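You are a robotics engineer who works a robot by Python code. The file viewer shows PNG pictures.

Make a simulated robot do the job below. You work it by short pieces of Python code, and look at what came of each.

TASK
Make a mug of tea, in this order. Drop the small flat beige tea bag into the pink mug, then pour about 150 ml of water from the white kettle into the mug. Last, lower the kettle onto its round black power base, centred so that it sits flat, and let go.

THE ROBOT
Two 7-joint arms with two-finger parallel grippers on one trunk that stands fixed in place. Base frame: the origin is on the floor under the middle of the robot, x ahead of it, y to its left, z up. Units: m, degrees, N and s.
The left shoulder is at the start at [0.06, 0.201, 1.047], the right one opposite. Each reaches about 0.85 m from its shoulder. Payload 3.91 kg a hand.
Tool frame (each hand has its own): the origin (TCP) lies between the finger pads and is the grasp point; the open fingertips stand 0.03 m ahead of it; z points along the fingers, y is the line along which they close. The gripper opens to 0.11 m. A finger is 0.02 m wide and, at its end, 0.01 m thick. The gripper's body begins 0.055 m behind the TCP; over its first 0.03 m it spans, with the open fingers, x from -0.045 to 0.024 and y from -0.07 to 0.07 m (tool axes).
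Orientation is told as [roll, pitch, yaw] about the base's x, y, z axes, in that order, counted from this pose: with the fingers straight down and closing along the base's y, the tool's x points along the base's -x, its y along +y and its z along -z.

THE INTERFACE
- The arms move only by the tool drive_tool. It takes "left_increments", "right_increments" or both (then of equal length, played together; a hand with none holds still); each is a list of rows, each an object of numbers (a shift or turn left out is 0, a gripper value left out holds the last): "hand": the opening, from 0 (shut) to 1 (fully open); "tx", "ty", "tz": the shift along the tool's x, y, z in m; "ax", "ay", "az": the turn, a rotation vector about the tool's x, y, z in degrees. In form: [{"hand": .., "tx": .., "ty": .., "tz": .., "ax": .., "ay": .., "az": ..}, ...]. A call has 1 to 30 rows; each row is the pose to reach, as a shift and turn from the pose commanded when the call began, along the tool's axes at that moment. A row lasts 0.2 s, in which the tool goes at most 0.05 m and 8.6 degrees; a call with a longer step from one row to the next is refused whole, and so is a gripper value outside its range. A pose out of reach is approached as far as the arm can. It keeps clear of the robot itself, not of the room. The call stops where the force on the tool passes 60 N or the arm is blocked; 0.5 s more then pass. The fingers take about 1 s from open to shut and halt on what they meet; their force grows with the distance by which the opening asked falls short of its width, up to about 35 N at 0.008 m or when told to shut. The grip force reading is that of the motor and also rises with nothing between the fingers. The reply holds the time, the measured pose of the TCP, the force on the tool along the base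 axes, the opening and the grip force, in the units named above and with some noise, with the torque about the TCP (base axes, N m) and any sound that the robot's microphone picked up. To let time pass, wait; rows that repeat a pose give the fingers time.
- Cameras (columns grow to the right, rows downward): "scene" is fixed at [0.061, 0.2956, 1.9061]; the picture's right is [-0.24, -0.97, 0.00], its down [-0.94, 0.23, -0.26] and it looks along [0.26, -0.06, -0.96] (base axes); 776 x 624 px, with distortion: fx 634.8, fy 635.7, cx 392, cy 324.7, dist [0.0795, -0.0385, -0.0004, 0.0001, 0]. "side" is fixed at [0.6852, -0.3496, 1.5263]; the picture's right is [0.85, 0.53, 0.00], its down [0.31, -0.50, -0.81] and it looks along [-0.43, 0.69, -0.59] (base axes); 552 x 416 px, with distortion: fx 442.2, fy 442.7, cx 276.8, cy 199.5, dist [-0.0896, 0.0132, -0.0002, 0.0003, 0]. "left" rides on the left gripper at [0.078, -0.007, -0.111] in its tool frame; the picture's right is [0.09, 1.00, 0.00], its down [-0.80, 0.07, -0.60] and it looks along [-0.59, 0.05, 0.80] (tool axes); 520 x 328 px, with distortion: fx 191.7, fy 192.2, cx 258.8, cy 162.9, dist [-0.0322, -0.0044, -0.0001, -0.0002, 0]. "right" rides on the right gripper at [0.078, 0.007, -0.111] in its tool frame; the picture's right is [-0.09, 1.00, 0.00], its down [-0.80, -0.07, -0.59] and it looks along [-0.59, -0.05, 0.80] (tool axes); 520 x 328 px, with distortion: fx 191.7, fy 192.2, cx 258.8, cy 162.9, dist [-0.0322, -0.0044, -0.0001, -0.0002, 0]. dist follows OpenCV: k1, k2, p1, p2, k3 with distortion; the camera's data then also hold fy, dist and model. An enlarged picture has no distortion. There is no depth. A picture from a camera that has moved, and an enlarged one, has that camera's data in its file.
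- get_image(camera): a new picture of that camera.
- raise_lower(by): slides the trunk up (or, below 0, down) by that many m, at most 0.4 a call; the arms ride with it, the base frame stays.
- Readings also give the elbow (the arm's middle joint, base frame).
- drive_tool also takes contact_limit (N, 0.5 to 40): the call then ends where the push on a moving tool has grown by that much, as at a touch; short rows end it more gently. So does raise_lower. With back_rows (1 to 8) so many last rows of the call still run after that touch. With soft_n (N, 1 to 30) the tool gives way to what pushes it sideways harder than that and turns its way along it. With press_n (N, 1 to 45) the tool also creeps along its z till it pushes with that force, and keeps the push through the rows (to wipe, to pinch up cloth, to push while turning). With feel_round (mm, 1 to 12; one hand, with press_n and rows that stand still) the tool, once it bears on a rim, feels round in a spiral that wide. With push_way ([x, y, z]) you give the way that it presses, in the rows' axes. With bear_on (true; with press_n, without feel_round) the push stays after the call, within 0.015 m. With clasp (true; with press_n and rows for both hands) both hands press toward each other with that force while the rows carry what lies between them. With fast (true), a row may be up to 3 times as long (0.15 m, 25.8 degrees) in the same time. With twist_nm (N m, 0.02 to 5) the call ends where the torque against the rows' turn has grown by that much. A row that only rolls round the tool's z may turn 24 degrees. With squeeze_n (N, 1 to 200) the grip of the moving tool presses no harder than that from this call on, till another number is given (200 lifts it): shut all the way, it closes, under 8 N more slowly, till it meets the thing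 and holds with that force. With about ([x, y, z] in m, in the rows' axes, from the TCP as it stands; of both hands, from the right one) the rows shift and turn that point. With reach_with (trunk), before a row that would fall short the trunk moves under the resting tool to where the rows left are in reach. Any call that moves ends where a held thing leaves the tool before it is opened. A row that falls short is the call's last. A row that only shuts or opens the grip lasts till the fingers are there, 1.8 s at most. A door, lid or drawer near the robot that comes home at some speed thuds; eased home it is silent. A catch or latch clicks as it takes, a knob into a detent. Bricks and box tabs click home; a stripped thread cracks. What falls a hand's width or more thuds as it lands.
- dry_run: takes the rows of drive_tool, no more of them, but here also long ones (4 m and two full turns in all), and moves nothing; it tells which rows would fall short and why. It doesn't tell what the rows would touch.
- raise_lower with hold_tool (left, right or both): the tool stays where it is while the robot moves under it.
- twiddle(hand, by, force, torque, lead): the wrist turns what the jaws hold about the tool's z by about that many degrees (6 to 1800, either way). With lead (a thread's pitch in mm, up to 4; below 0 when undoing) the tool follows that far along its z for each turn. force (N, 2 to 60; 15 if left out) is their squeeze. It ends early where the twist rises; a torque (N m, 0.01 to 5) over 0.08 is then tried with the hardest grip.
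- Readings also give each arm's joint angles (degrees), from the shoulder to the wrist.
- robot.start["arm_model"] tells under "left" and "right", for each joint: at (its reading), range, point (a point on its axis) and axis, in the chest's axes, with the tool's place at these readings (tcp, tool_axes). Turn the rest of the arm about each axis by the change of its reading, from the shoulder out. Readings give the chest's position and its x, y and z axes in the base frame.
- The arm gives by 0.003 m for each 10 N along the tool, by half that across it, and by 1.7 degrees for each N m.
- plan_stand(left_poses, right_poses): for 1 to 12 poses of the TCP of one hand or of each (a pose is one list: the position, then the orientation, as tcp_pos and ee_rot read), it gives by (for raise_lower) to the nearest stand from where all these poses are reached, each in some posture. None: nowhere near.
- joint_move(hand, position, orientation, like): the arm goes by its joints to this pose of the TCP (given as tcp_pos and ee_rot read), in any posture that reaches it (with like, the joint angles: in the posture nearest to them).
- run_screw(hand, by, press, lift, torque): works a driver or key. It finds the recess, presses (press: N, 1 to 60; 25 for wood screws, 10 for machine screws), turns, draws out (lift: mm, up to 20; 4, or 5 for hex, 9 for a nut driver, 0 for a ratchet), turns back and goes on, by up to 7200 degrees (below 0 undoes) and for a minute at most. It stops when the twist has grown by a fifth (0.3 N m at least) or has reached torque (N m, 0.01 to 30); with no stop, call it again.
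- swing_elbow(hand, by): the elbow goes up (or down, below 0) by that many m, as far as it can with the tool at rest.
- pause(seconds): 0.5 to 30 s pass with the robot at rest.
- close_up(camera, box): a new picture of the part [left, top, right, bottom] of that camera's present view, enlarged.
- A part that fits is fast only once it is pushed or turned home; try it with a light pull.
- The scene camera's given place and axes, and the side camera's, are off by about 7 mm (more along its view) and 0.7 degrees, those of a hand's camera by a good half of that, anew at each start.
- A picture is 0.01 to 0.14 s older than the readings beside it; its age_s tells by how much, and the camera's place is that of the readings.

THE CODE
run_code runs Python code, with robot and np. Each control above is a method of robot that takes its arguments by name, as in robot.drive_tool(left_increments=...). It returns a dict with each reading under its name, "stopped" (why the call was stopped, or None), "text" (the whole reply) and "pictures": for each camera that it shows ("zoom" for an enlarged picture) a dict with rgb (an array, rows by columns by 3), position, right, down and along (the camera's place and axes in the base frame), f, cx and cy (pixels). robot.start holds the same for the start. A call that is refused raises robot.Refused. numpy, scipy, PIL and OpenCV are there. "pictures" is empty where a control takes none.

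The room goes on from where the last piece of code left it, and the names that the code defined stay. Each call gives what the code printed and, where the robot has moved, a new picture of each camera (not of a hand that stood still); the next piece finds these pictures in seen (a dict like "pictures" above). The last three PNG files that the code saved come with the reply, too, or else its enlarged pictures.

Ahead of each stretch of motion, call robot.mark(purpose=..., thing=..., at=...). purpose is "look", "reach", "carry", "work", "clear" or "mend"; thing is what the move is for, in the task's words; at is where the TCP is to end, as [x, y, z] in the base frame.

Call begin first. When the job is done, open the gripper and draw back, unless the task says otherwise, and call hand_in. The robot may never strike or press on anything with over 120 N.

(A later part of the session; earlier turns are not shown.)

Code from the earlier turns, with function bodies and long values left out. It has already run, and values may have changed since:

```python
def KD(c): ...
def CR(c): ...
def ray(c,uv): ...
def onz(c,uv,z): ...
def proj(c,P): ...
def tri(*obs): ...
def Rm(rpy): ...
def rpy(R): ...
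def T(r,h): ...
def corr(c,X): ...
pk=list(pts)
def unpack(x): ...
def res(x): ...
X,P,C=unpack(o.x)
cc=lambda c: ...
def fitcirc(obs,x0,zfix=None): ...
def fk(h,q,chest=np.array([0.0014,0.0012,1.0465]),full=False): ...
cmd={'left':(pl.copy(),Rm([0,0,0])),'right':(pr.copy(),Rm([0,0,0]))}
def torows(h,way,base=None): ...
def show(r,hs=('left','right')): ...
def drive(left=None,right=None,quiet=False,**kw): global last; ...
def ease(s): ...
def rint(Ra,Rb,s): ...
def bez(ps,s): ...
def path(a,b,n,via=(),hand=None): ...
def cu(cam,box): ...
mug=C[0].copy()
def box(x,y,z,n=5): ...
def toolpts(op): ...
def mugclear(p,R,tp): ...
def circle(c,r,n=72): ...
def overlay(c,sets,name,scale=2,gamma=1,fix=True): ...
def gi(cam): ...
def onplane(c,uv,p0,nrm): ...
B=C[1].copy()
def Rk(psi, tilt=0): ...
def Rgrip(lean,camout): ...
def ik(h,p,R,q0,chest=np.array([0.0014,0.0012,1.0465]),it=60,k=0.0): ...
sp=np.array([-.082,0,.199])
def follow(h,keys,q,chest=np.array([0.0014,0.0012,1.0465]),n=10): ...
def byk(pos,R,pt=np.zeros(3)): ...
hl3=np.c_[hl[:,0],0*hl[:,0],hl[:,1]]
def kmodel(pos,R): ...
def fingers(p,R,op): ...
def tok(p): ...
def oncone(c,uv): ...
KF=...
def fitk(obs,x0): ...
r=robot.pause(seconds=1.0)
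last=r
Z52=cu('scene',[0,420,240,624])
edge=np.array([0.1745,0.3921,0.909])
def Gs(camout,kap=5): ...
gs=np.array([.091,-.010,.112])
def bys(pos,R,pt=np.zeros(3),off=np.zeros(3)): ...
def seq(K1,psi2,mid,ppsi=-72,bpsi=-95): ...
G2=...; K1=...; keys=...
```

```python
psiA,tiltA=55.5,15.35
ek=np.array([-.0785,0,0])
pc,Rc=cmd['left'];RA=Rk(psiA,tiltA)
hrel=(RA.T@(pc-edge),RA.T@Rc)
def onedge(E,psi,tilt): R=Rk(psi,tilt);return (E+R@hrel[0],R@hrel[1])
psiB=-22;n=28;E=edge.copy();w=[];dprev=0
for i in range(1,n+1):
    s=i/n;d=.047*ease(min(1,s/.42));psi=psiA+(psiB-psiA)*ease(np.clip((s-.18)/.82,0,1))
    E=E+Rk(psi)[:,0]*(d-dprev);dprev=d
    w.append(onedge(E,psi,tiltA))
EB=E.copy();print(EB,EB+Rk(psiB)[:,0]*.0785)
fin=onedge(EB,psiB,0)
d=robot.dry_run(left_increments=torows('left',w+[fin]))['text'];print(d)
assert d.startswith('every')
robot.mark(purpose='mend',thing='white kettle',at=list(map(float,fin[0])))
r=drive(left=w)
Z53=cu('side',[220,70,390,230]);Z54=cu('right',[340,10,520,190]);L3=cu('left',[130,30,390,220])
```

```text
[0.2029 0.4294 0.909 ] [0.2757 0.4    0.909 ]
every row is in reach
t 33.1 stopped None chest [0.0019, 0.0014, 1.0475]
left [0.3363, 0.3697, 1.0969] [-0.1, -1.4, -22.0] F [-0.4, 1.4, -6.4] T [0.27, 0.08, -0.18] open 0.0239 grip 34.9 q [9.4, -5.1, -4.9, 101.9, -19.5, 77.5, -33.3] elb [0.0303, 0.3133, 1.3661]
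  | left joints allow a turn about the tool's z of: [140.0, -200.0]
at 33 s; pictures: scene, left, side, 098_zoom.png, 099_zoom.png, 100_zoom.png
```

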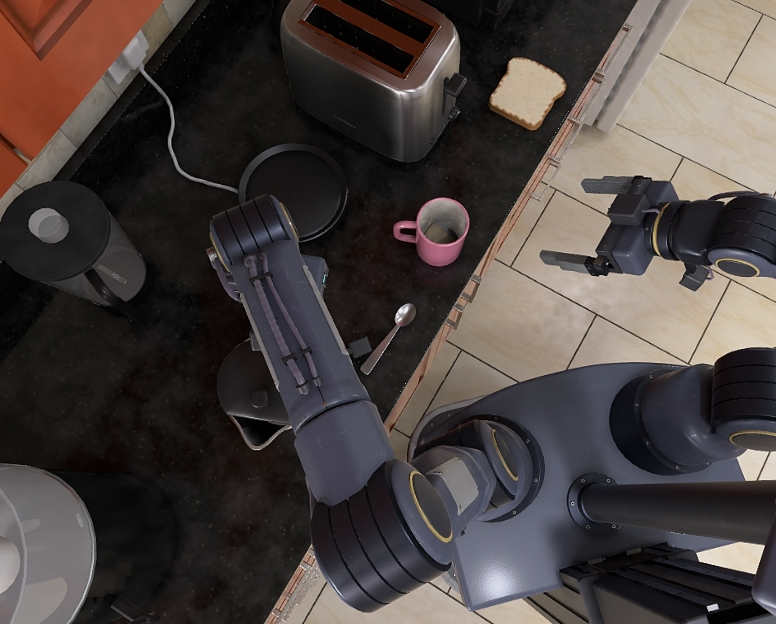

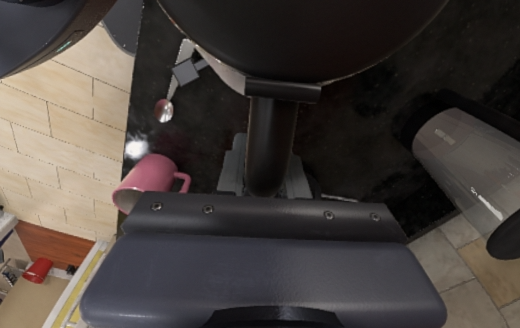

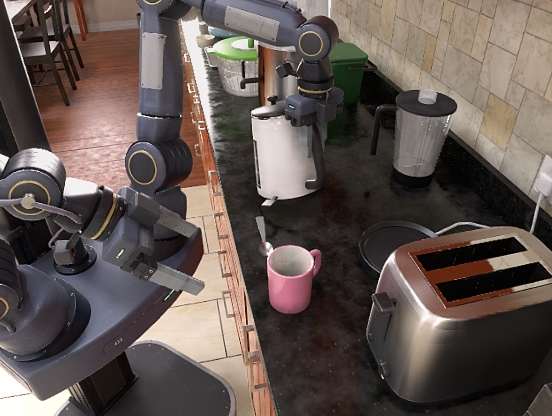

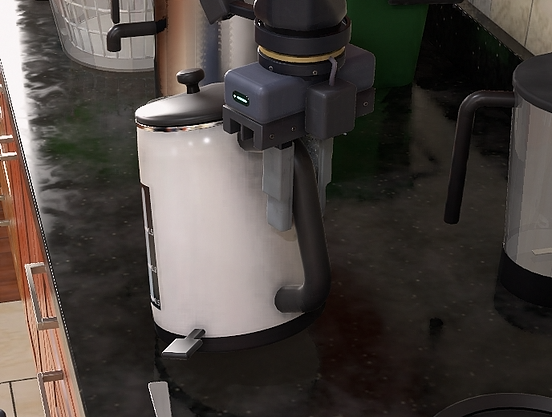

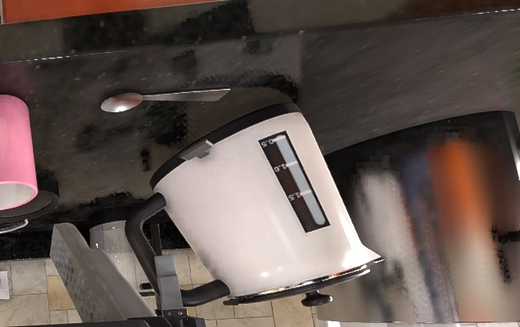

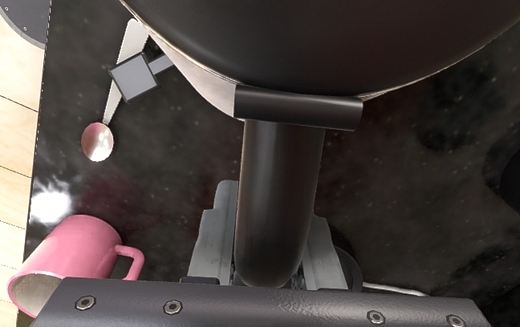

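```python
kp,kR=fitk([(Z53,{'knob':(190,76),'sw':(175,353),'sws':(199,330)}),
 (Z54,{'spout':(382,258),'knob':(317,301),'sw':(195,157),'gBL':(285,129),'gBR':(259,140),'gTL':(331,225),'gTR':(305,234)})],[.27,.4,.93,psiB,15.3,0])
low=circle([0,0,0],.0785)@kR.T+kp;Em=low[low[:,2].argmin()];print(Em)
ctr=kp+kR@ek+Rk(psiB)[:,0]*.0785;print(ctr,np.linalg.norm(ctr[:2]-P[pk.index('spe')][:2]))
p,R=T(last,'left');print(p-cmd['left'][0]);print('tcp in kettle',kR.T@(p-kp),'fin',fin[0],rpy(fin[1]))
overlay(Z53,kmodel(kp,kR),'o1.png',gamma=.7)
```

```text
fit [  0.2695   0.4029   0.9283 -22.5955  15.4048  -0.3162] [ 2.6 -2.  -1.8 -2.1 -2.  -2.5  3.8  1.3 -0.2 -2.3 -2.5 -5.6 -0.9  1.1 -3.8 -0.7 -1.2  0.5 -0.2 -1.3 -1.2 -0.6]
[0.1996 0.4318 0.9074]
[0.2724 0.4024 0.9074] 0.10578105523964537
[-0.0014  0.0008 -0.0021]
tcp in kettle [ 0.1165 -0.0059  0.1428] fin [0.3795 0.352  1.0531] [  0.0273  13.85   -21.897 ]
at 33 s; pictures: o1.png
```

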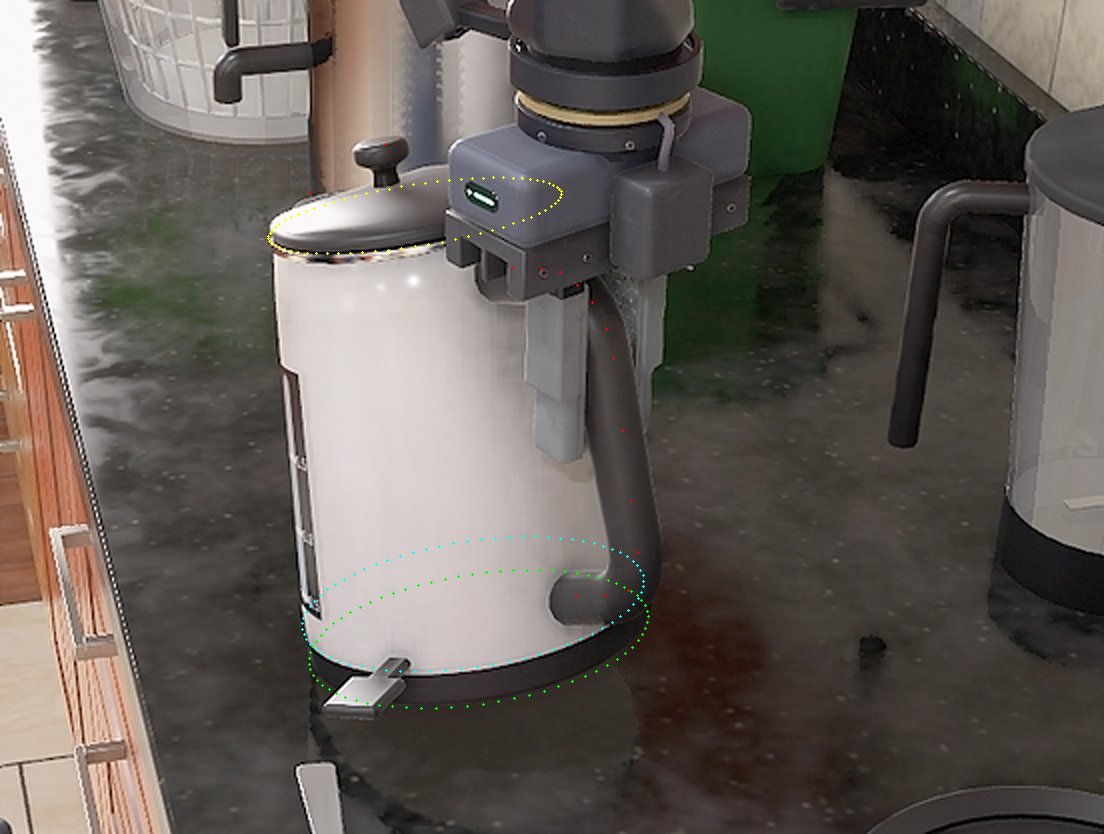

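```python
n=11;w=[]
for i in range(1,n+1):
    s=ease(i/n);p_,R_=onedge(EB,psiB,tiltA*(1-s));w.append((p_+np.array([0,0,.0012])*s,R_))
r=drive(left=w)
Z55=cu('side',[220,80,390,230]);Z56=cu('right',[320,10,500,190])
```

```text
t 35.6 stopped None chest [0.0023, 0.0014, 1.0475]
left [0.3791, 0.3537, 1.0541] [-0.6, 13.7, -22.1] F [-0.7, 0.9, -6.0] T [-0.23, 0.11, -0.16] open 0.0239 grip 35.0 q [6.5, 11.7, -2.7, 95.0, -25.6, 83.8, -23.7] elb [0.1286, 0.3207, 1.3584]
  | left joints allow a turn about the tool's z of: [150.0, -200.0]
at 36 s; pictures: scene, left, side, 103_zoom.png, 104_zoom.png
```

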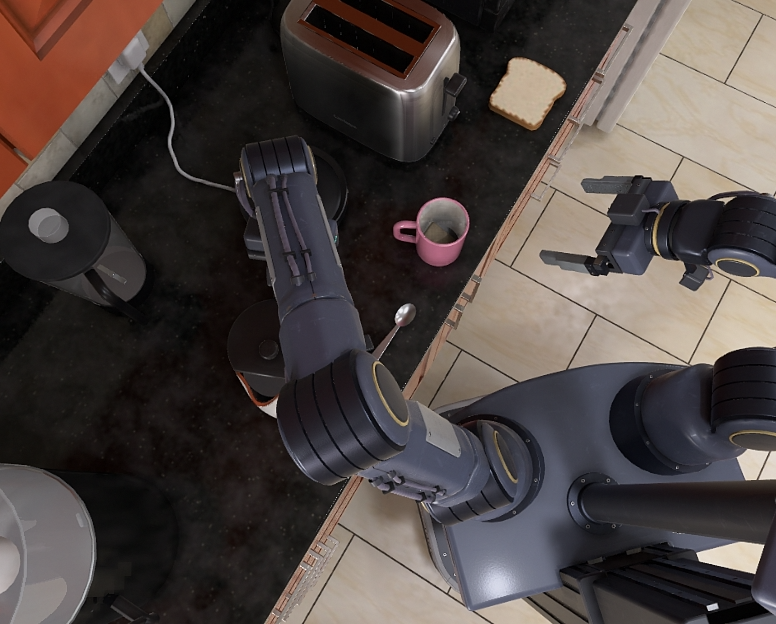

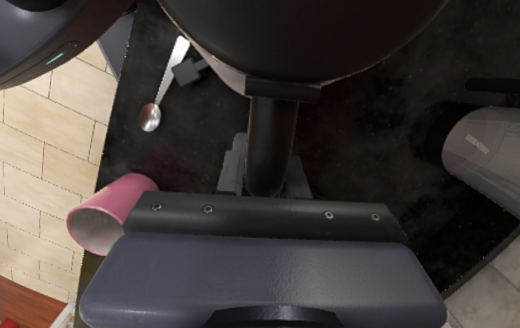

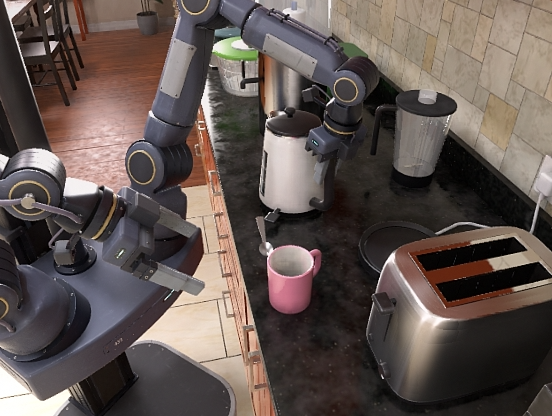

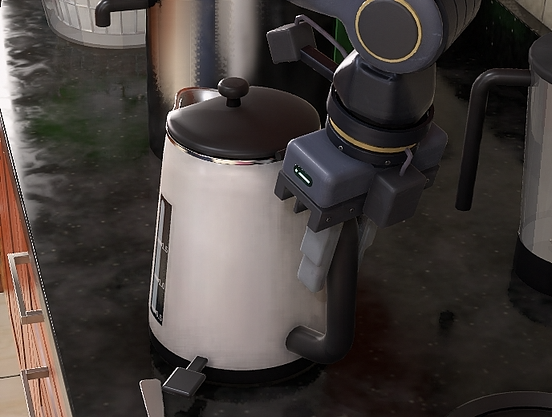

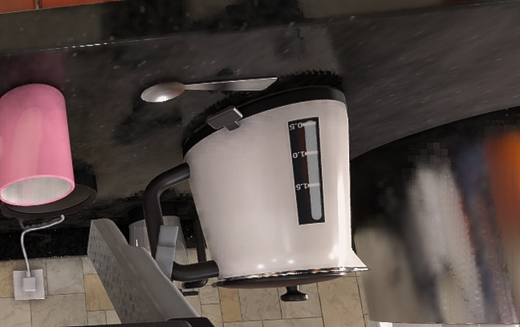

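```python
p0,R0c=cmd['left'];p0=p0-np.array([0,0,.001])
lp=(np.array([.27,.51,1.26]),Rm([0,-15,-20]))
w=[(p0,R0c,None),(p0,R0c,.55),(p0,R0c,.55)]+path((p0,R0c),lp,12,via=[p0-R0c[:,2]*.13,p0+[0,.02,.21]],hand=.55)
w=[(a,b,(h if i<6 else 1.0)) for i,(a,b,h) in enumerate(w)]
d=robot.dry_run(left_increments=torows('left',w))['text'];print(d);assert d.startswith('every')
robot.mark(purpose='clear',thing='white kettle',at=list(map(float,lp[0])))
r=drive(left=w[:2],quiet=True);print(r['left_opening'],r['stopped']);assert r['left_opening']>.04
r=drive(left=w[3:])
Z57=cu('side',[240,95,380,230]);Z58=cu('right',[350,25,465,175]);Z59=cu('scene',[210,240,400,430])
```

```text
every row is in reach
0.0607 None
t 39.7 stopped None chest [-0.0003, 0.0012, 1.0461]
left [0.2691, 0.5105, 1.259] [-0.2, -15.2, -20.1] F [0.7, -0.3, 0.8] T [-0.01, -0.02, -0.01] open 0.1101 grip 0.1 q [18.7, -6.7, -22.5, 64.7, -3.8, 101.2, -65.5] elb [0.0219, 0.3066, 1.366]
  | left joints allow a turn about the tool's z of: [110.0, -240.0]
at 40 s; pictures: scene, left, side, 109_zoom.png, 110_zoom.png, 111_zoom.png
```

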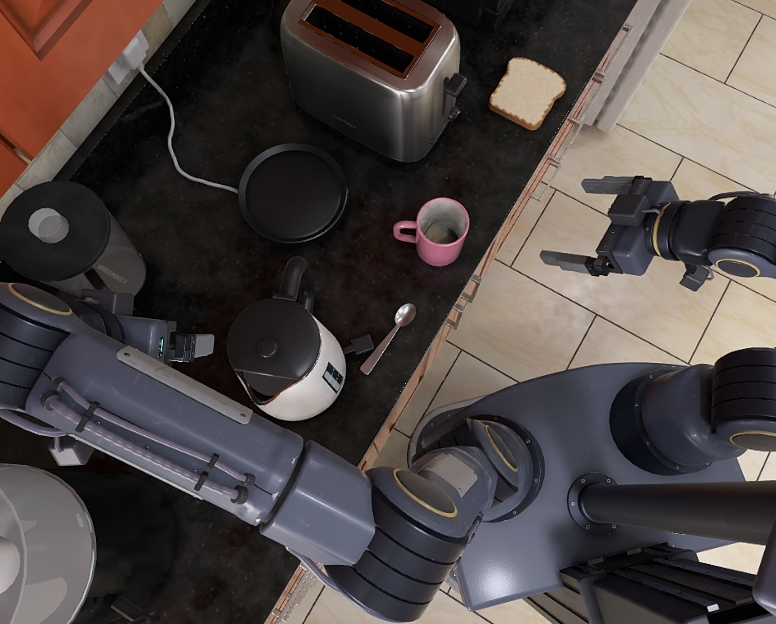

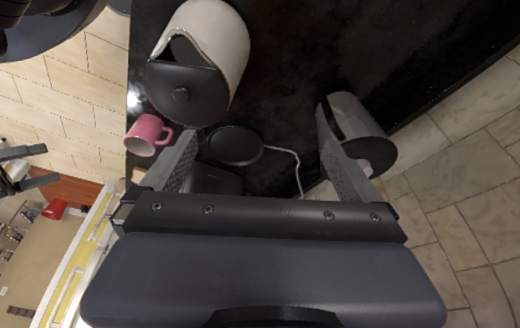

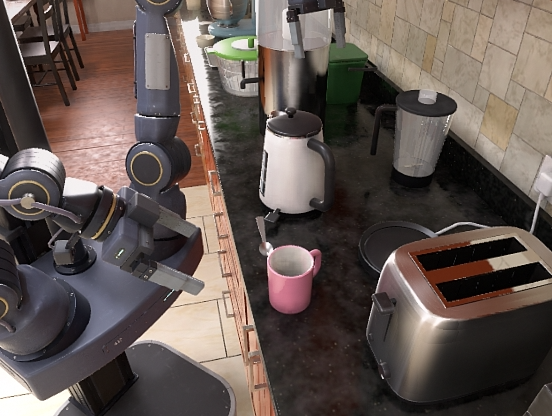

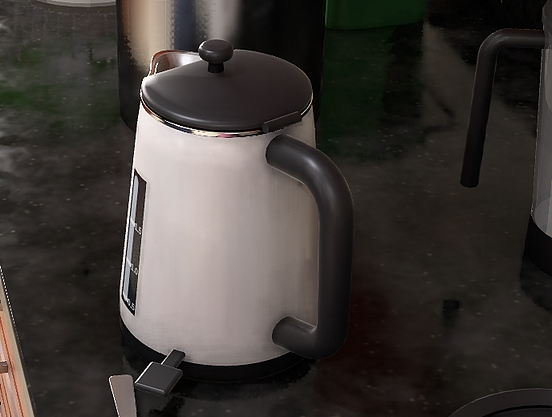

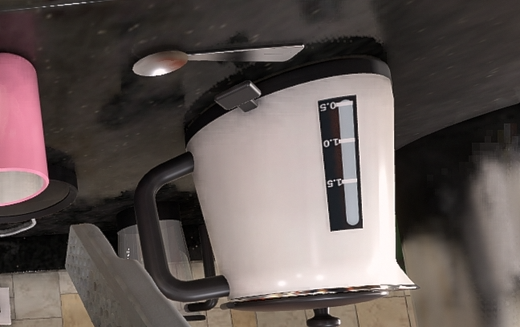

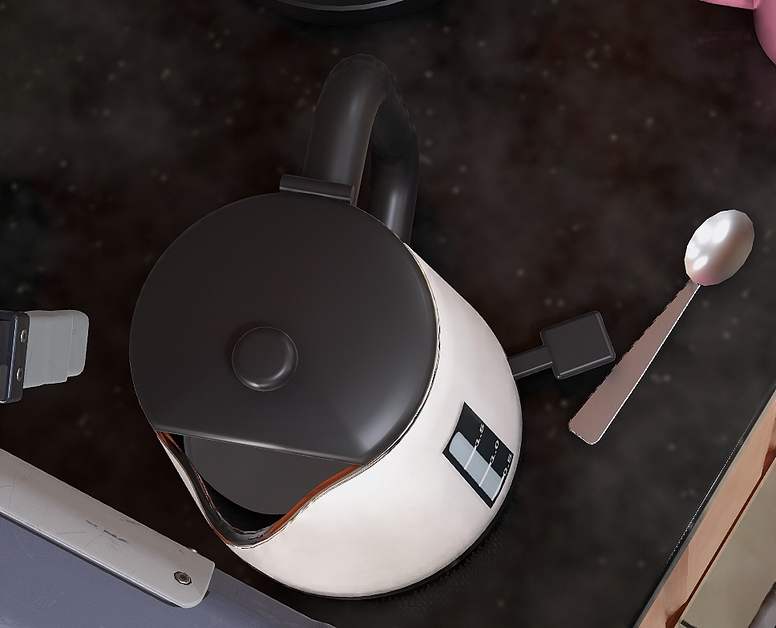

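```python
kp,kR=fitk([(Z57,{'knob':(215,47),'sw':(149,388),'sws':(179,350),'hinge':(265,127),'gTL':(134,170),'gTR':(147,182),'gBL':(121,299),'gBR':(137,316)}),
 (Z58,{'spout':(416,287),'sw':(232,92),'gBL':(356,95),'gBR':(318,100),'gTL':(364,230),'gTR':(329,233)}),
 (Z59,{'spout':(243,548),'knob':(265,358),'sw':(607,334),'hinge':(351,192),'gTL':(443,455),'gTR':(465,401),'gBL':(491,507),'gBR':(514,455)})],[.27,.4,.91,psiB,0,0])
Z60=cu('scene',[225,360,305,425]);Z61=cu('left',[140,15,230,85])
print('spout tri',kR.T@(tri((cc(Z58),(416,287)),(cc(Z59),(243,548)))[0]-kp))
def rin(z): return .0785-(z-.0175)*(.0785-.061)/(.196-.0175)-.003
overlay(Z60,[circle(kp+[0,0,z],rin(z),120) for z in (.01,.04,.07,.10,.13)],'o1.png',scale=1,gamma=.55)
overlay(Z61,[circle(kp+[0,0,z],rin(z),120) for z in (.01,.04,.07,.10,.13)],'o2.png',scale=2,gamma=.5)
overlay(Z58,kmodel(kp,kR),'o3.png',gamma=.7)
```

```text
fit [  0.2732   0.4012   0.9101 -22.9251  -0.3548   0.0022] [-0.3  1.6 -0.3 -0.6 -3.2 -0.2  2.1 -0.5 -0.1 -4.9 -1.1 -0.6  0.2 -2.9 -2.4  2.2  2.3  4.6 -2.2  0.3 -2.6 -1.3 -3.7 -2.5 -3.1 -2.2 -0.3 -3.3 -2.
 -0.   1.3  2.2  0.3 -0.2 -0.1 -0.1  0.4 -3.2  0.5  0.5 -1.   2.7 -0.3  0.2 -1.9  0. ]
spout tri [-0.0812  0.0003  0.196 ]
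at 40 s; pictures: o1.png, o2.png, o3.png
```

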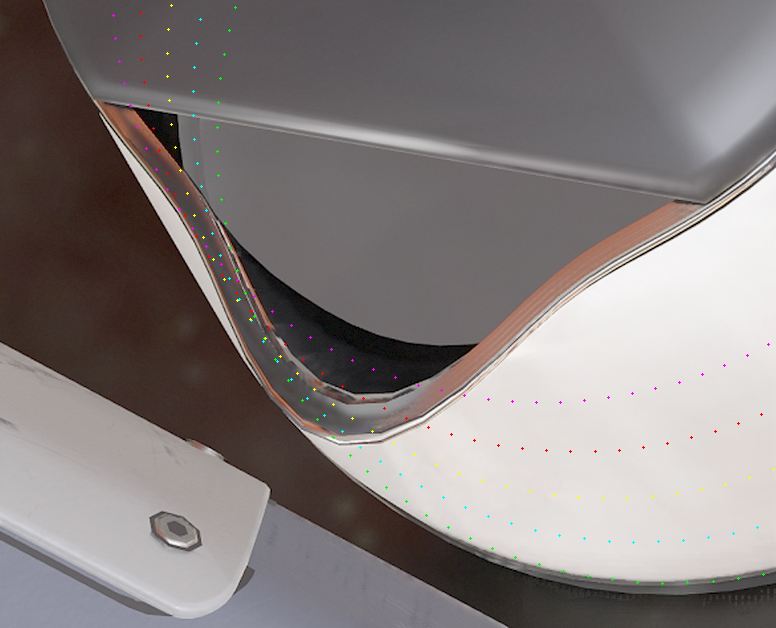

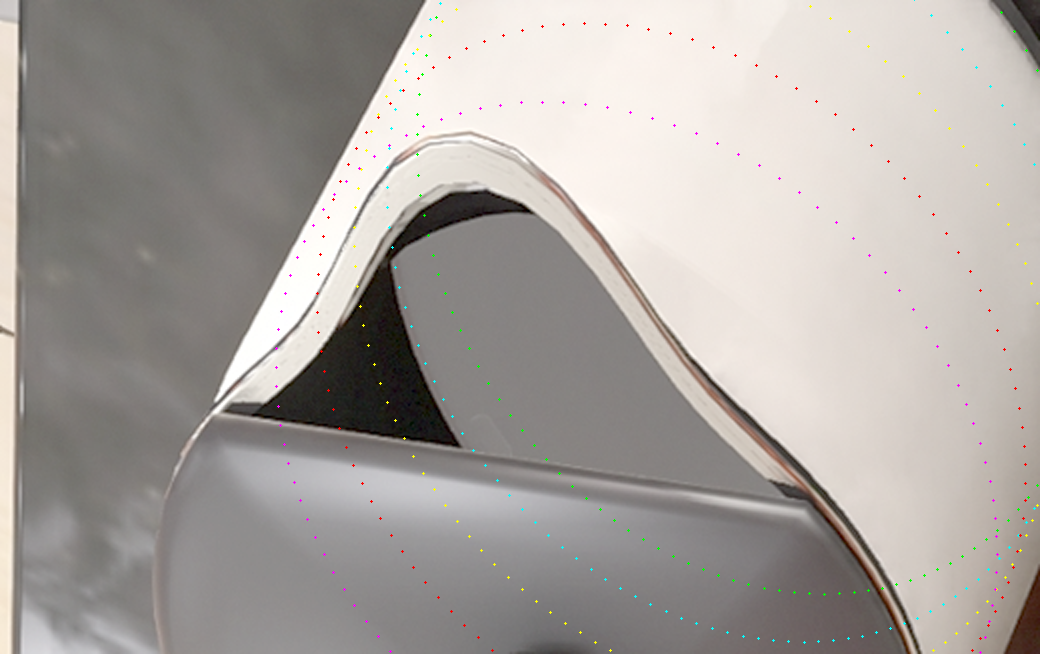

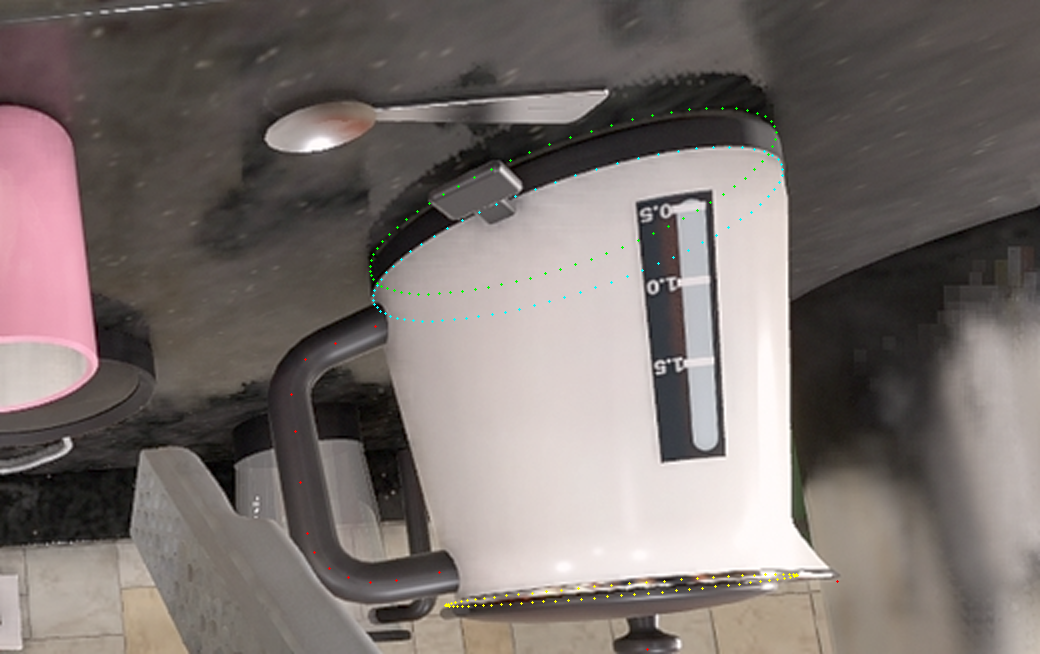

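```python
K1=np.array([.2733,.4011,.909]);psi1=-22.9;R1=Rk(psi1)
def pk1(c,uv): q=R1.T@(onplane(cc(c),uv,K1,R1[:,1])-K1);return (round(float(q[0]),4),round(float(q[2]),4))
print([pk1(Z58,uv) for uv in [(193,170),(170,179),(159,190),(157,205),(162,240),(168,268),(176,279),(188,281),(218,276),(215,270),(205,222)]])
sp=np.array([-.081,0,.197])
G2=Gs(False,5)
def kclear(p,R,tp,kp=K1,kR=R1):
    Q=(tp@R.T+p-kp)@kR
    rr=np.hypot(Q[:,0],Q[:,1])-(.0785-(np.clip(Q[:,2],.0175,.2)-.0175)*.098)
    body=np.hypot(np.maximum(rr,0),np.maximum(Q[:,2]-.21,0)).min()
    H=np.vstack([np.linspace(a,b,6) for a,b in zip(hl3,hl3[1:])])
    hd=(np.linalg.norm(Q[:,None]-H[None],axis=2).min()-.012)
    sw=np.linalg.norm(Q-[.055,-.097,.024],axis=1).min()-.015
    return np.round([body,hd,sw],4)
tp=toolpts(.045)
pre=bys(K1,R1,off=np.array([0,-.045,0]));ins=bys(K1,R1)
cmd['right']=(cmd['right'][0]+np.array([-.0005,-.0003,.001]),cmd['right'][1])
a=cmd['right'];n=20;w=[]
for i in range(1,n+1):
    s=ease(i/n)
    w.append((bez([a[0],[.30,.08,1.10],pre[0]-R1[:,1]*.10+[0,0,.01],pre[0]],s),rint(a[1],pre[1],ease(min(1,i/(n-1)))),.41))
    print(np.round(w[-1][0],3),round(mugclear(*w[-1][:2],toolpts(.11 if i<6 else .045)),3),kclear(*w[-1][:2],tp),round((tp@w[-1][1].T+w[-1][0])[:,2].min(),3))
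print(kclear(*ins,tp),rpy(pre[1]))
print(robot.dry_run(right_increments=torows('right',w+[ins]))['text'])
```

```text
[(0.0759, 0.0483), (0.0986, 0.0533), (0.1106, 0.0635), (0.1144, 0.0804), (0.1136, 0.1216), (0.1111, 0.1541), (0.1047, 0.1674), (0.0937, 0.171), (0.0661, 0.169), (0.068, 0.1622), (0.0712, 0.1086)]
[ 0.334 -0.028  1.111] 0.14 [0.3265 0.3303 0.307 ] 1.083
[ 0.332 -0.021  1.11 ] 0.138 [0.319  0.3235 0.3002] 1.081
[ 0.329 -0.01   1.108] 0.136 [0.3072 0.3127 0.2894] 1.078
[0.325 0.005 1.106] 0.131 [0.2915 0.2984 0.2752] 1.073
[0.321 0.023 1.102] 0.113 [0.2725 0.281  0.2582] 1.067
[0.317 0.045 1.097] 0.094 [0.2507 0.261  0.2389] 1.059
[0.313 0.069 1.091] 0.078 [0.2264 0.2388 0.2183] 1.051
[0.31  0.095 1.083] 0.064 [0.1995 0.2151 0.1972] 1.041
[0.308 0.122 1.074] 0.055 [0.1721 0.1905 0.1754] 1.032
[0.308 0.149 1.066] 0.056 [0.145  0.1659 0.1479] 1.022
[0.308 0.176 1.057] 0.065 [0.119  0.1417 0.1182] 1.013
[0.31  0.203 1.048] 0.056 [0.0951 0.1187 0.0915] 1.0
[0.313 0.227 1.041] 0.06 [0.074  0.0975 0.0705] 0.989
[0.316 0.249 1.035] 0.06 [0.0564 0.0783 0.0578] 0.98
[0.321 0.268 1.03 ] 0.06 [0.0429 0.0616 0.0539] 0.973
[0.325 0.285 1.026] 0.062 [0.0294 0.0473 0.0469] 0.969
[0.329 0.298 1.023] 0.064 [0.0191 0.0357 0.0326] 0.964
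[0.333 0.307 1.022] 0.067 [0.013  0.0273 0.0237] 0.96
[0.335 0.313 1.021] 0.069 [0.0101 0.0222 0.0196] 0.959
[0.336 0.315 1.021] 0.069 [0.0094 0.0204 0.0185] 0.959
[0.0055 0.0087 0.0163] [ 90.    5.  -22.9]
every row is in reach
at 40 s; pictures: scene, side
```

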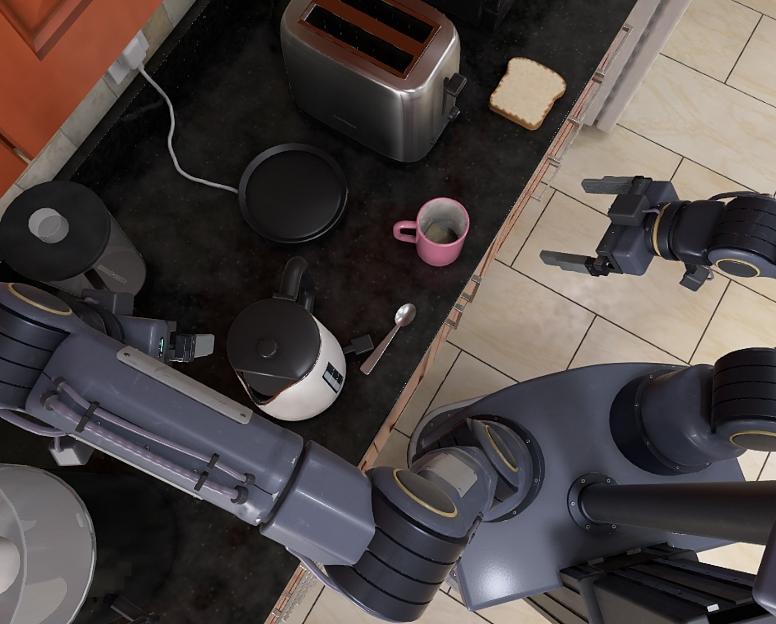

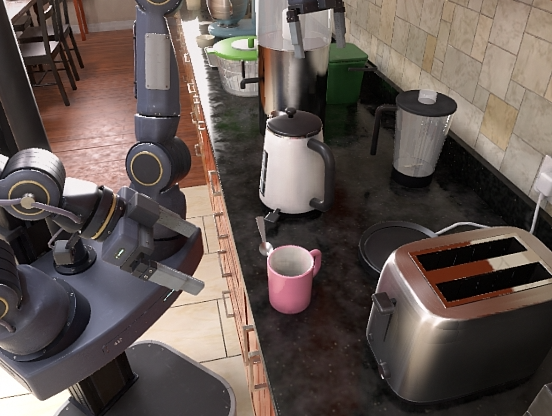

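```python
gs=np.array([.091,-.010,.1105])
pre=bys(K1,R1,off=np.array([0,-.045,0]));ins=bys(K1,R1)
w=[(bez([a[0],[.30,.08,1.10],pre[0]-R1[:,1]*.10+[0,0,.01],pre[0]],ease(i/n)),rint(a[1],pre[1],ease(min(1,i/(n-1)))),.41) for i in range(1,n+1)]
robot.mark(purpose='reach',thing='white kettle',at=list(map(float,ins[0])))
r=drive(right=w,squeeze_n=200)
p,R=T(r,'right');print(p-pre[0],R1.T@(p-K1))
Z62=cu('side',[240,95,380,230]);Z63=cu('right',[130,40,390,210]);Z64=cu('scene',[250,230,400,370])
```

```text
t 45.4 stopped None chest [0.001, 0.0016, 1.0467]
right [0.3348, 0.3158, 1.0178] [89.9, 5.0, -23.0] F [-0.5, 0.6, -0.1] T [0.0, 0.02, -0.01] open 0.0451 grip 0.1 q [-11.3, 86.6, 59.0, 108.3, -7.3, -51.0, 21.4] elb [0.3891, -0.1445, 1.0913]
  | right joints allow a turn about the tool's z of: [190.0, -290.0]
[-0.0009  0.0008 -0.0017] [ 0.0898 -0.0546  0.1088]
at 45 s; pictures: scene, right, side, 118_zoom.png, 119_zoom.png, 120_zoom.png
```

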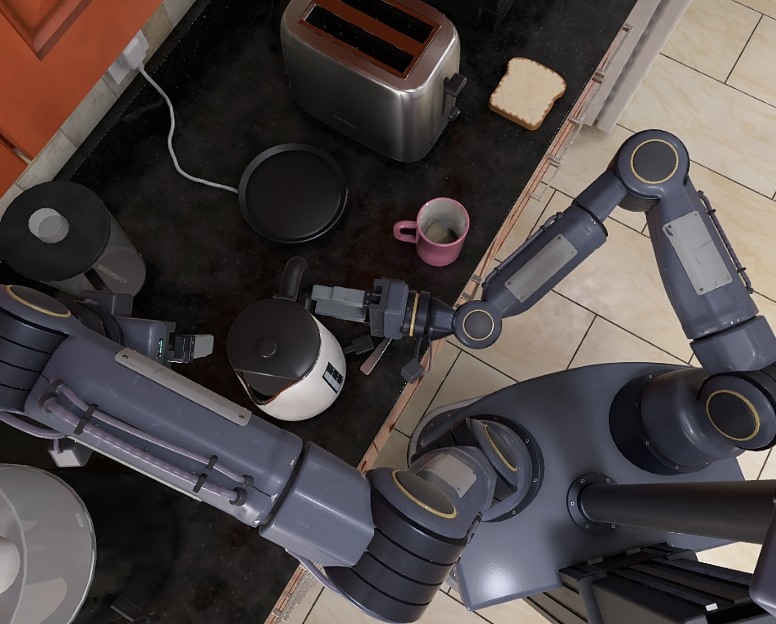

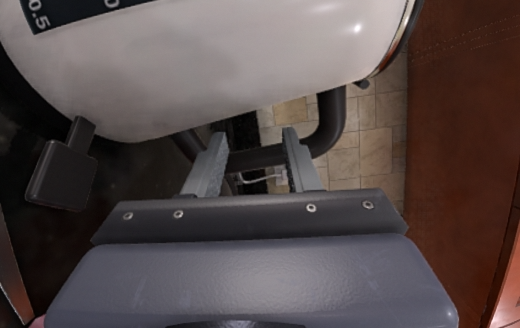

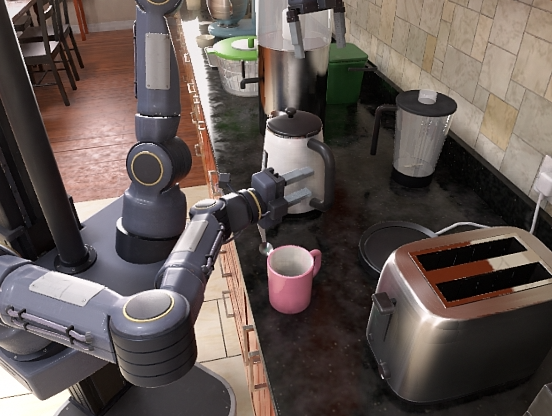

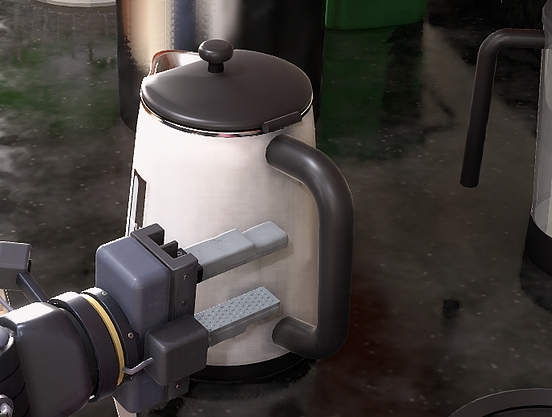

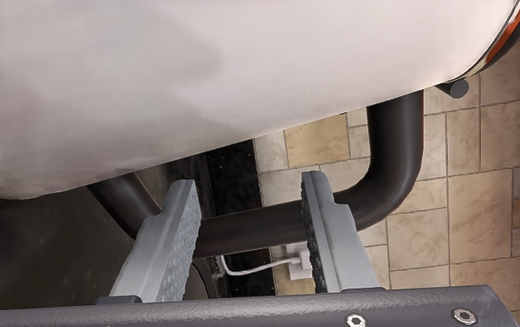

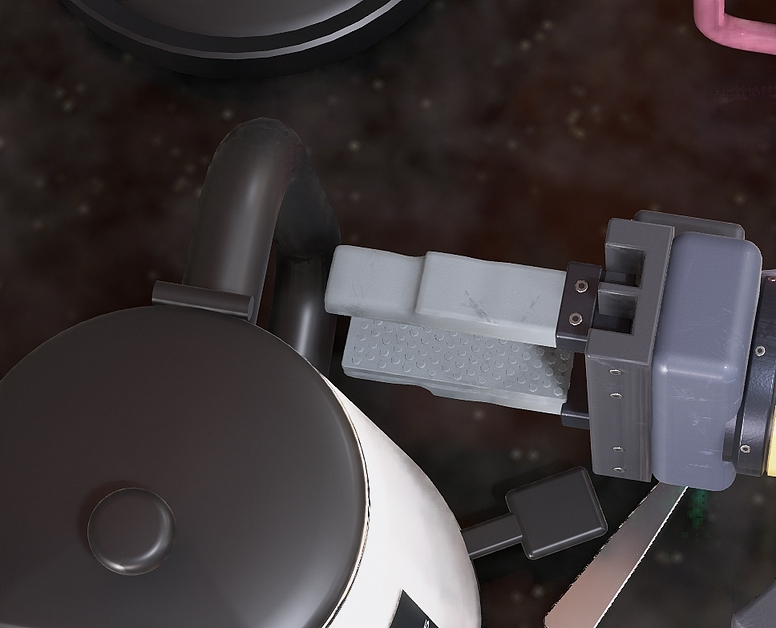

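```python
def fing2(p,R,op):
    Q=[[x,s*op/2+s*d,z] for x in (-.01,.01) for s in (-1,1) for d,z in ((0,.03),(.01,.03),(.01,0),(.015,-.002),(.015,-.048))]
    return np.array(Q)@R.T+p
H=np.vstack([np.linspace(a_,b_,4) for a_,b_ in zip(hl3,hl3[1:])])
overlay(Z63,[H@R1.T+K1,fing2(p,R,.045),np.array(list(KF.values()))@R1.T+K1],'o1.png',gamma=.7)
overlay(Z64,[H@R1.T+K1,fing2(p,R,.045),np.array(list(KF.values()))@R1.T+K1,circle(K1+[0,0,.196],.061)],'o2.png',scale=1,gamma=.7)
print([pk1(Z63,uv) for uv in [(134,172),(158,208),(200,221),(300,200),(335,191),(360,180),(371,160),(367,107)]])
```

```text
[(0.0836, 0.05), (0.1065, 0.055), (0.1187, 0.0755), (0.1145, 0.1323), (0.1121, 0.1511), (0.1077, 0.1642), (0.0973, 0.1696), (0.0705, 0.1674)]
at 45 s; pictures: o1.png, o2.png
```

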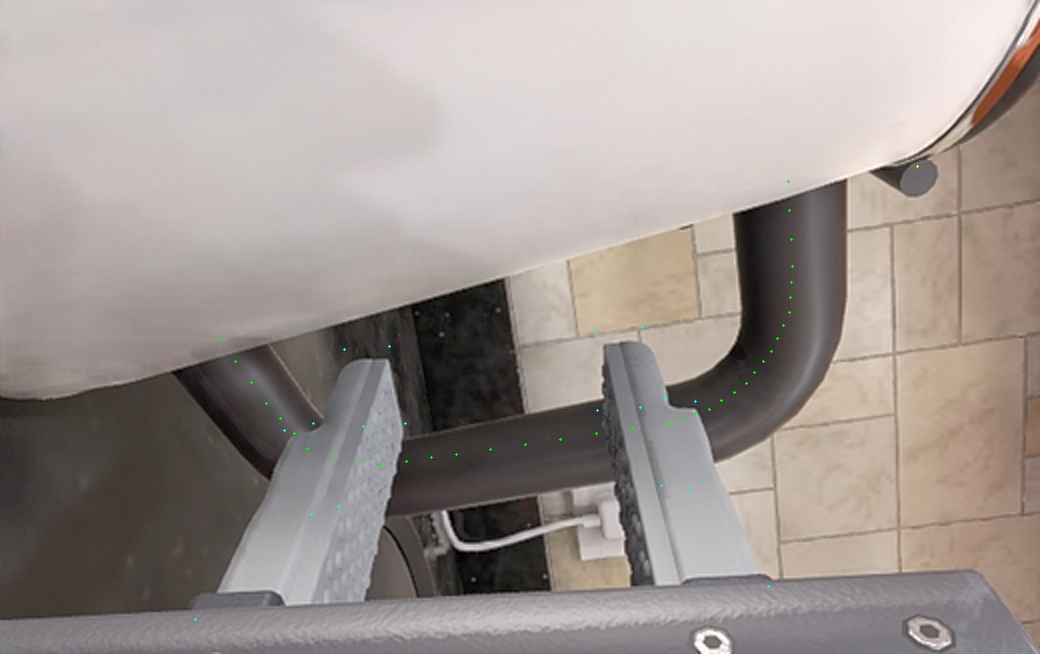

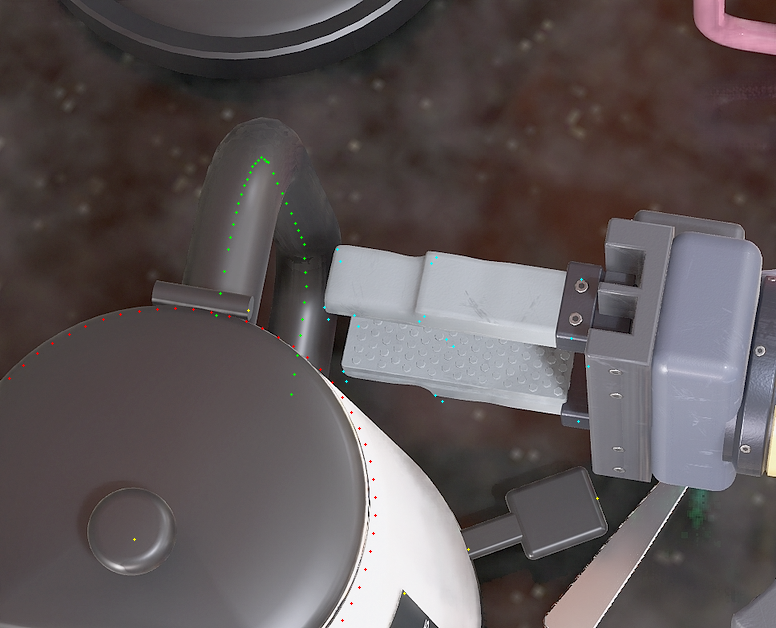

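```python
cmd['right']=(cmd['right'][0]+np.array([-.0007,.0006,-.0014]),cmd['right'][1])
gs=np.array([.0915,.009,.1105]);ins=bys(K1,R1)
r=drive(right=path(cmd['right'],ins,8),contact_limit=4)
p,R=T(r,'right');print(p-ins[0],R1.T@(p-K1))
Z62=cu('side',[240,95,380,230]);Z63=cu('right',[130,40,390,210]);Z64=cu('scene',[240,230,390,370])
```

```text
t 49.3 stopped None chest [0.0011, 0.0018, 1.0467]
right [0.3615, 0.373, 1.0208] [89.9, 4.9, -23.0] F [-0.1, -0.6, 0.0] T [0.01, 0.0, -0.01] open 0.0451 grip 0.1 q [-17.9, 89.3, 59.3, 94.2, -6.6, -43.9, 22.2] elb [0.3825, -0.1046, 1.0888]
  | right joints allow a turn about the tool's z of: [200.0, -290.0]
[ 0.0004 -0.0008  0.0013] [0.0922 0.0084 0.1118]
at 49 s; pictures: scene, right, side, 123_zoom.png, 124_zoom.png, 125_zoom.png
```

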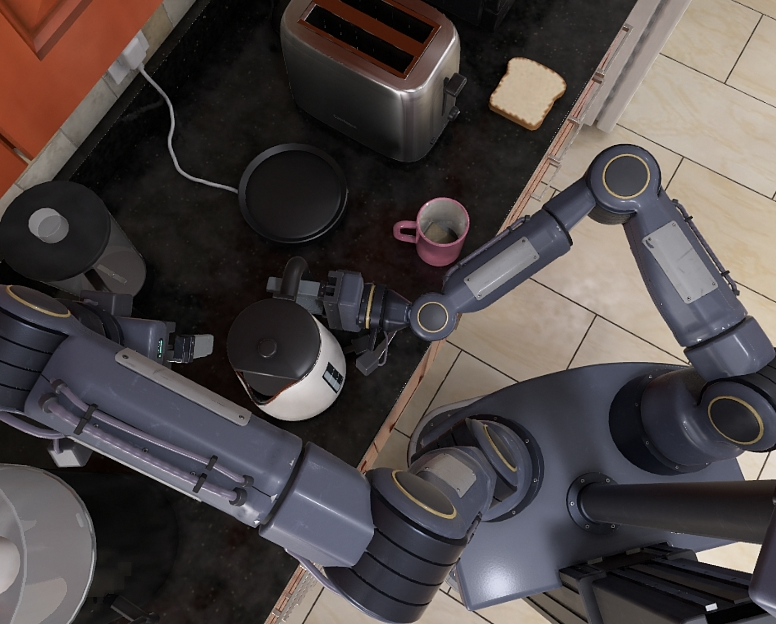

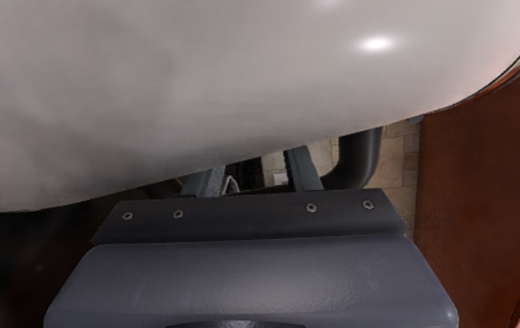

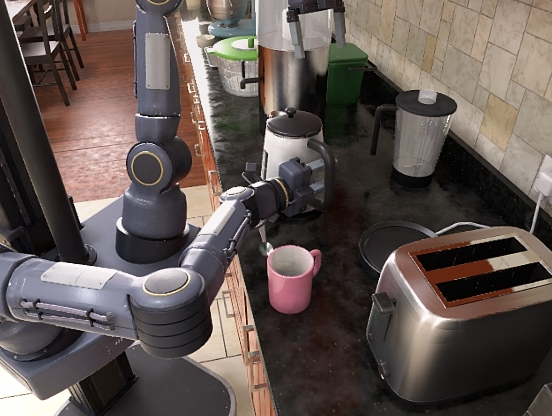

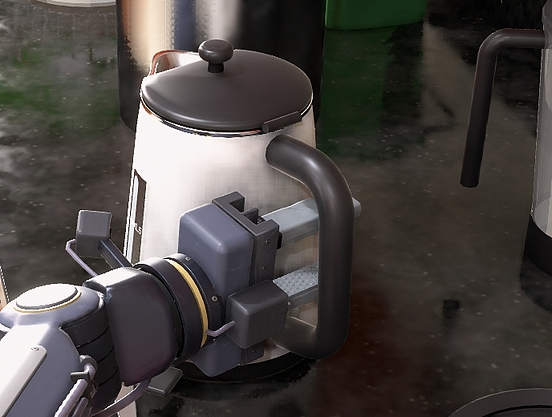

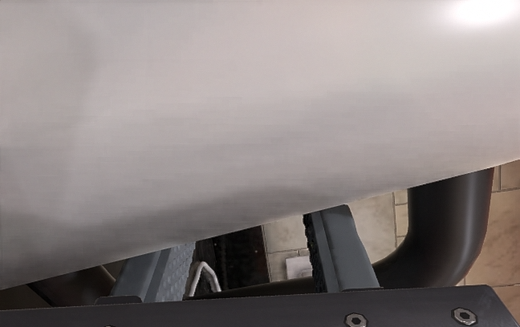

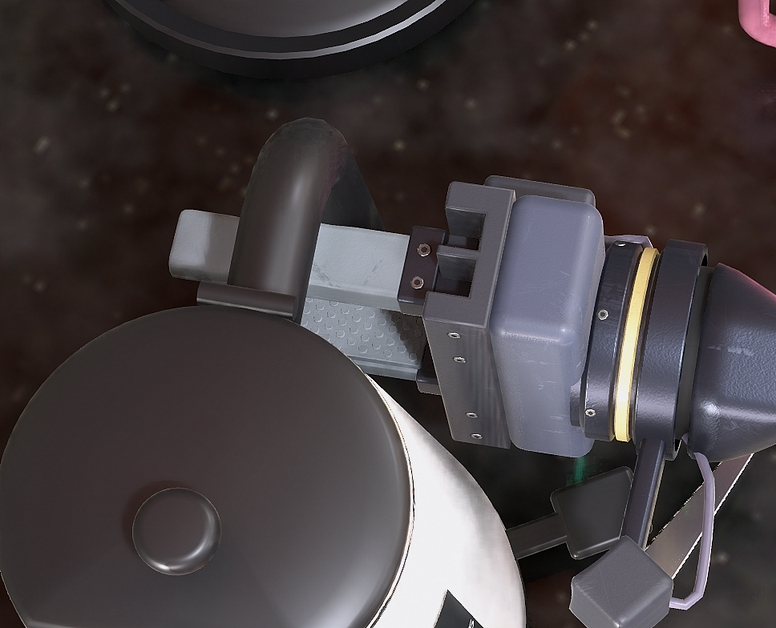

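```python
r=drive(right=[(*ins,h) for h in (.7,1.0)])
pS,RS=T(r,'right');print(pS-ins[0],R1.T@(pS-K1))
Z62=cu('side',[240,95,380,230]);RH0=cu('right',[130,60,450,230]);Z64=cu('scene',[240,230,390,370])
```

```text
t 55.3 stopped None chest [0.0012, 0.0023, 1.0485]
right [0.3609, 0.3726, 1.0206] [89.8, 4.2, -23.1] F [-1.6, 0.9, -8.7] T [-0.42, -0.38, -0.03] open 0.0816 grip 0.0 q [-17.9, 89.1, 59.0, 94.3, -6.8, -44.0, 21.9] elb [0.383, -0.1039, 1.0882]
  | right joints allow a turn about the tool's z of: [200.0, -290.0]
[-0.0002 -0.0012  0.0011] [0.0918 0.0078 0.1116]
at 56 s; pictures: scene, right, side, 128_zoom.png, 129_zoom.png, 130_zoom.png
```

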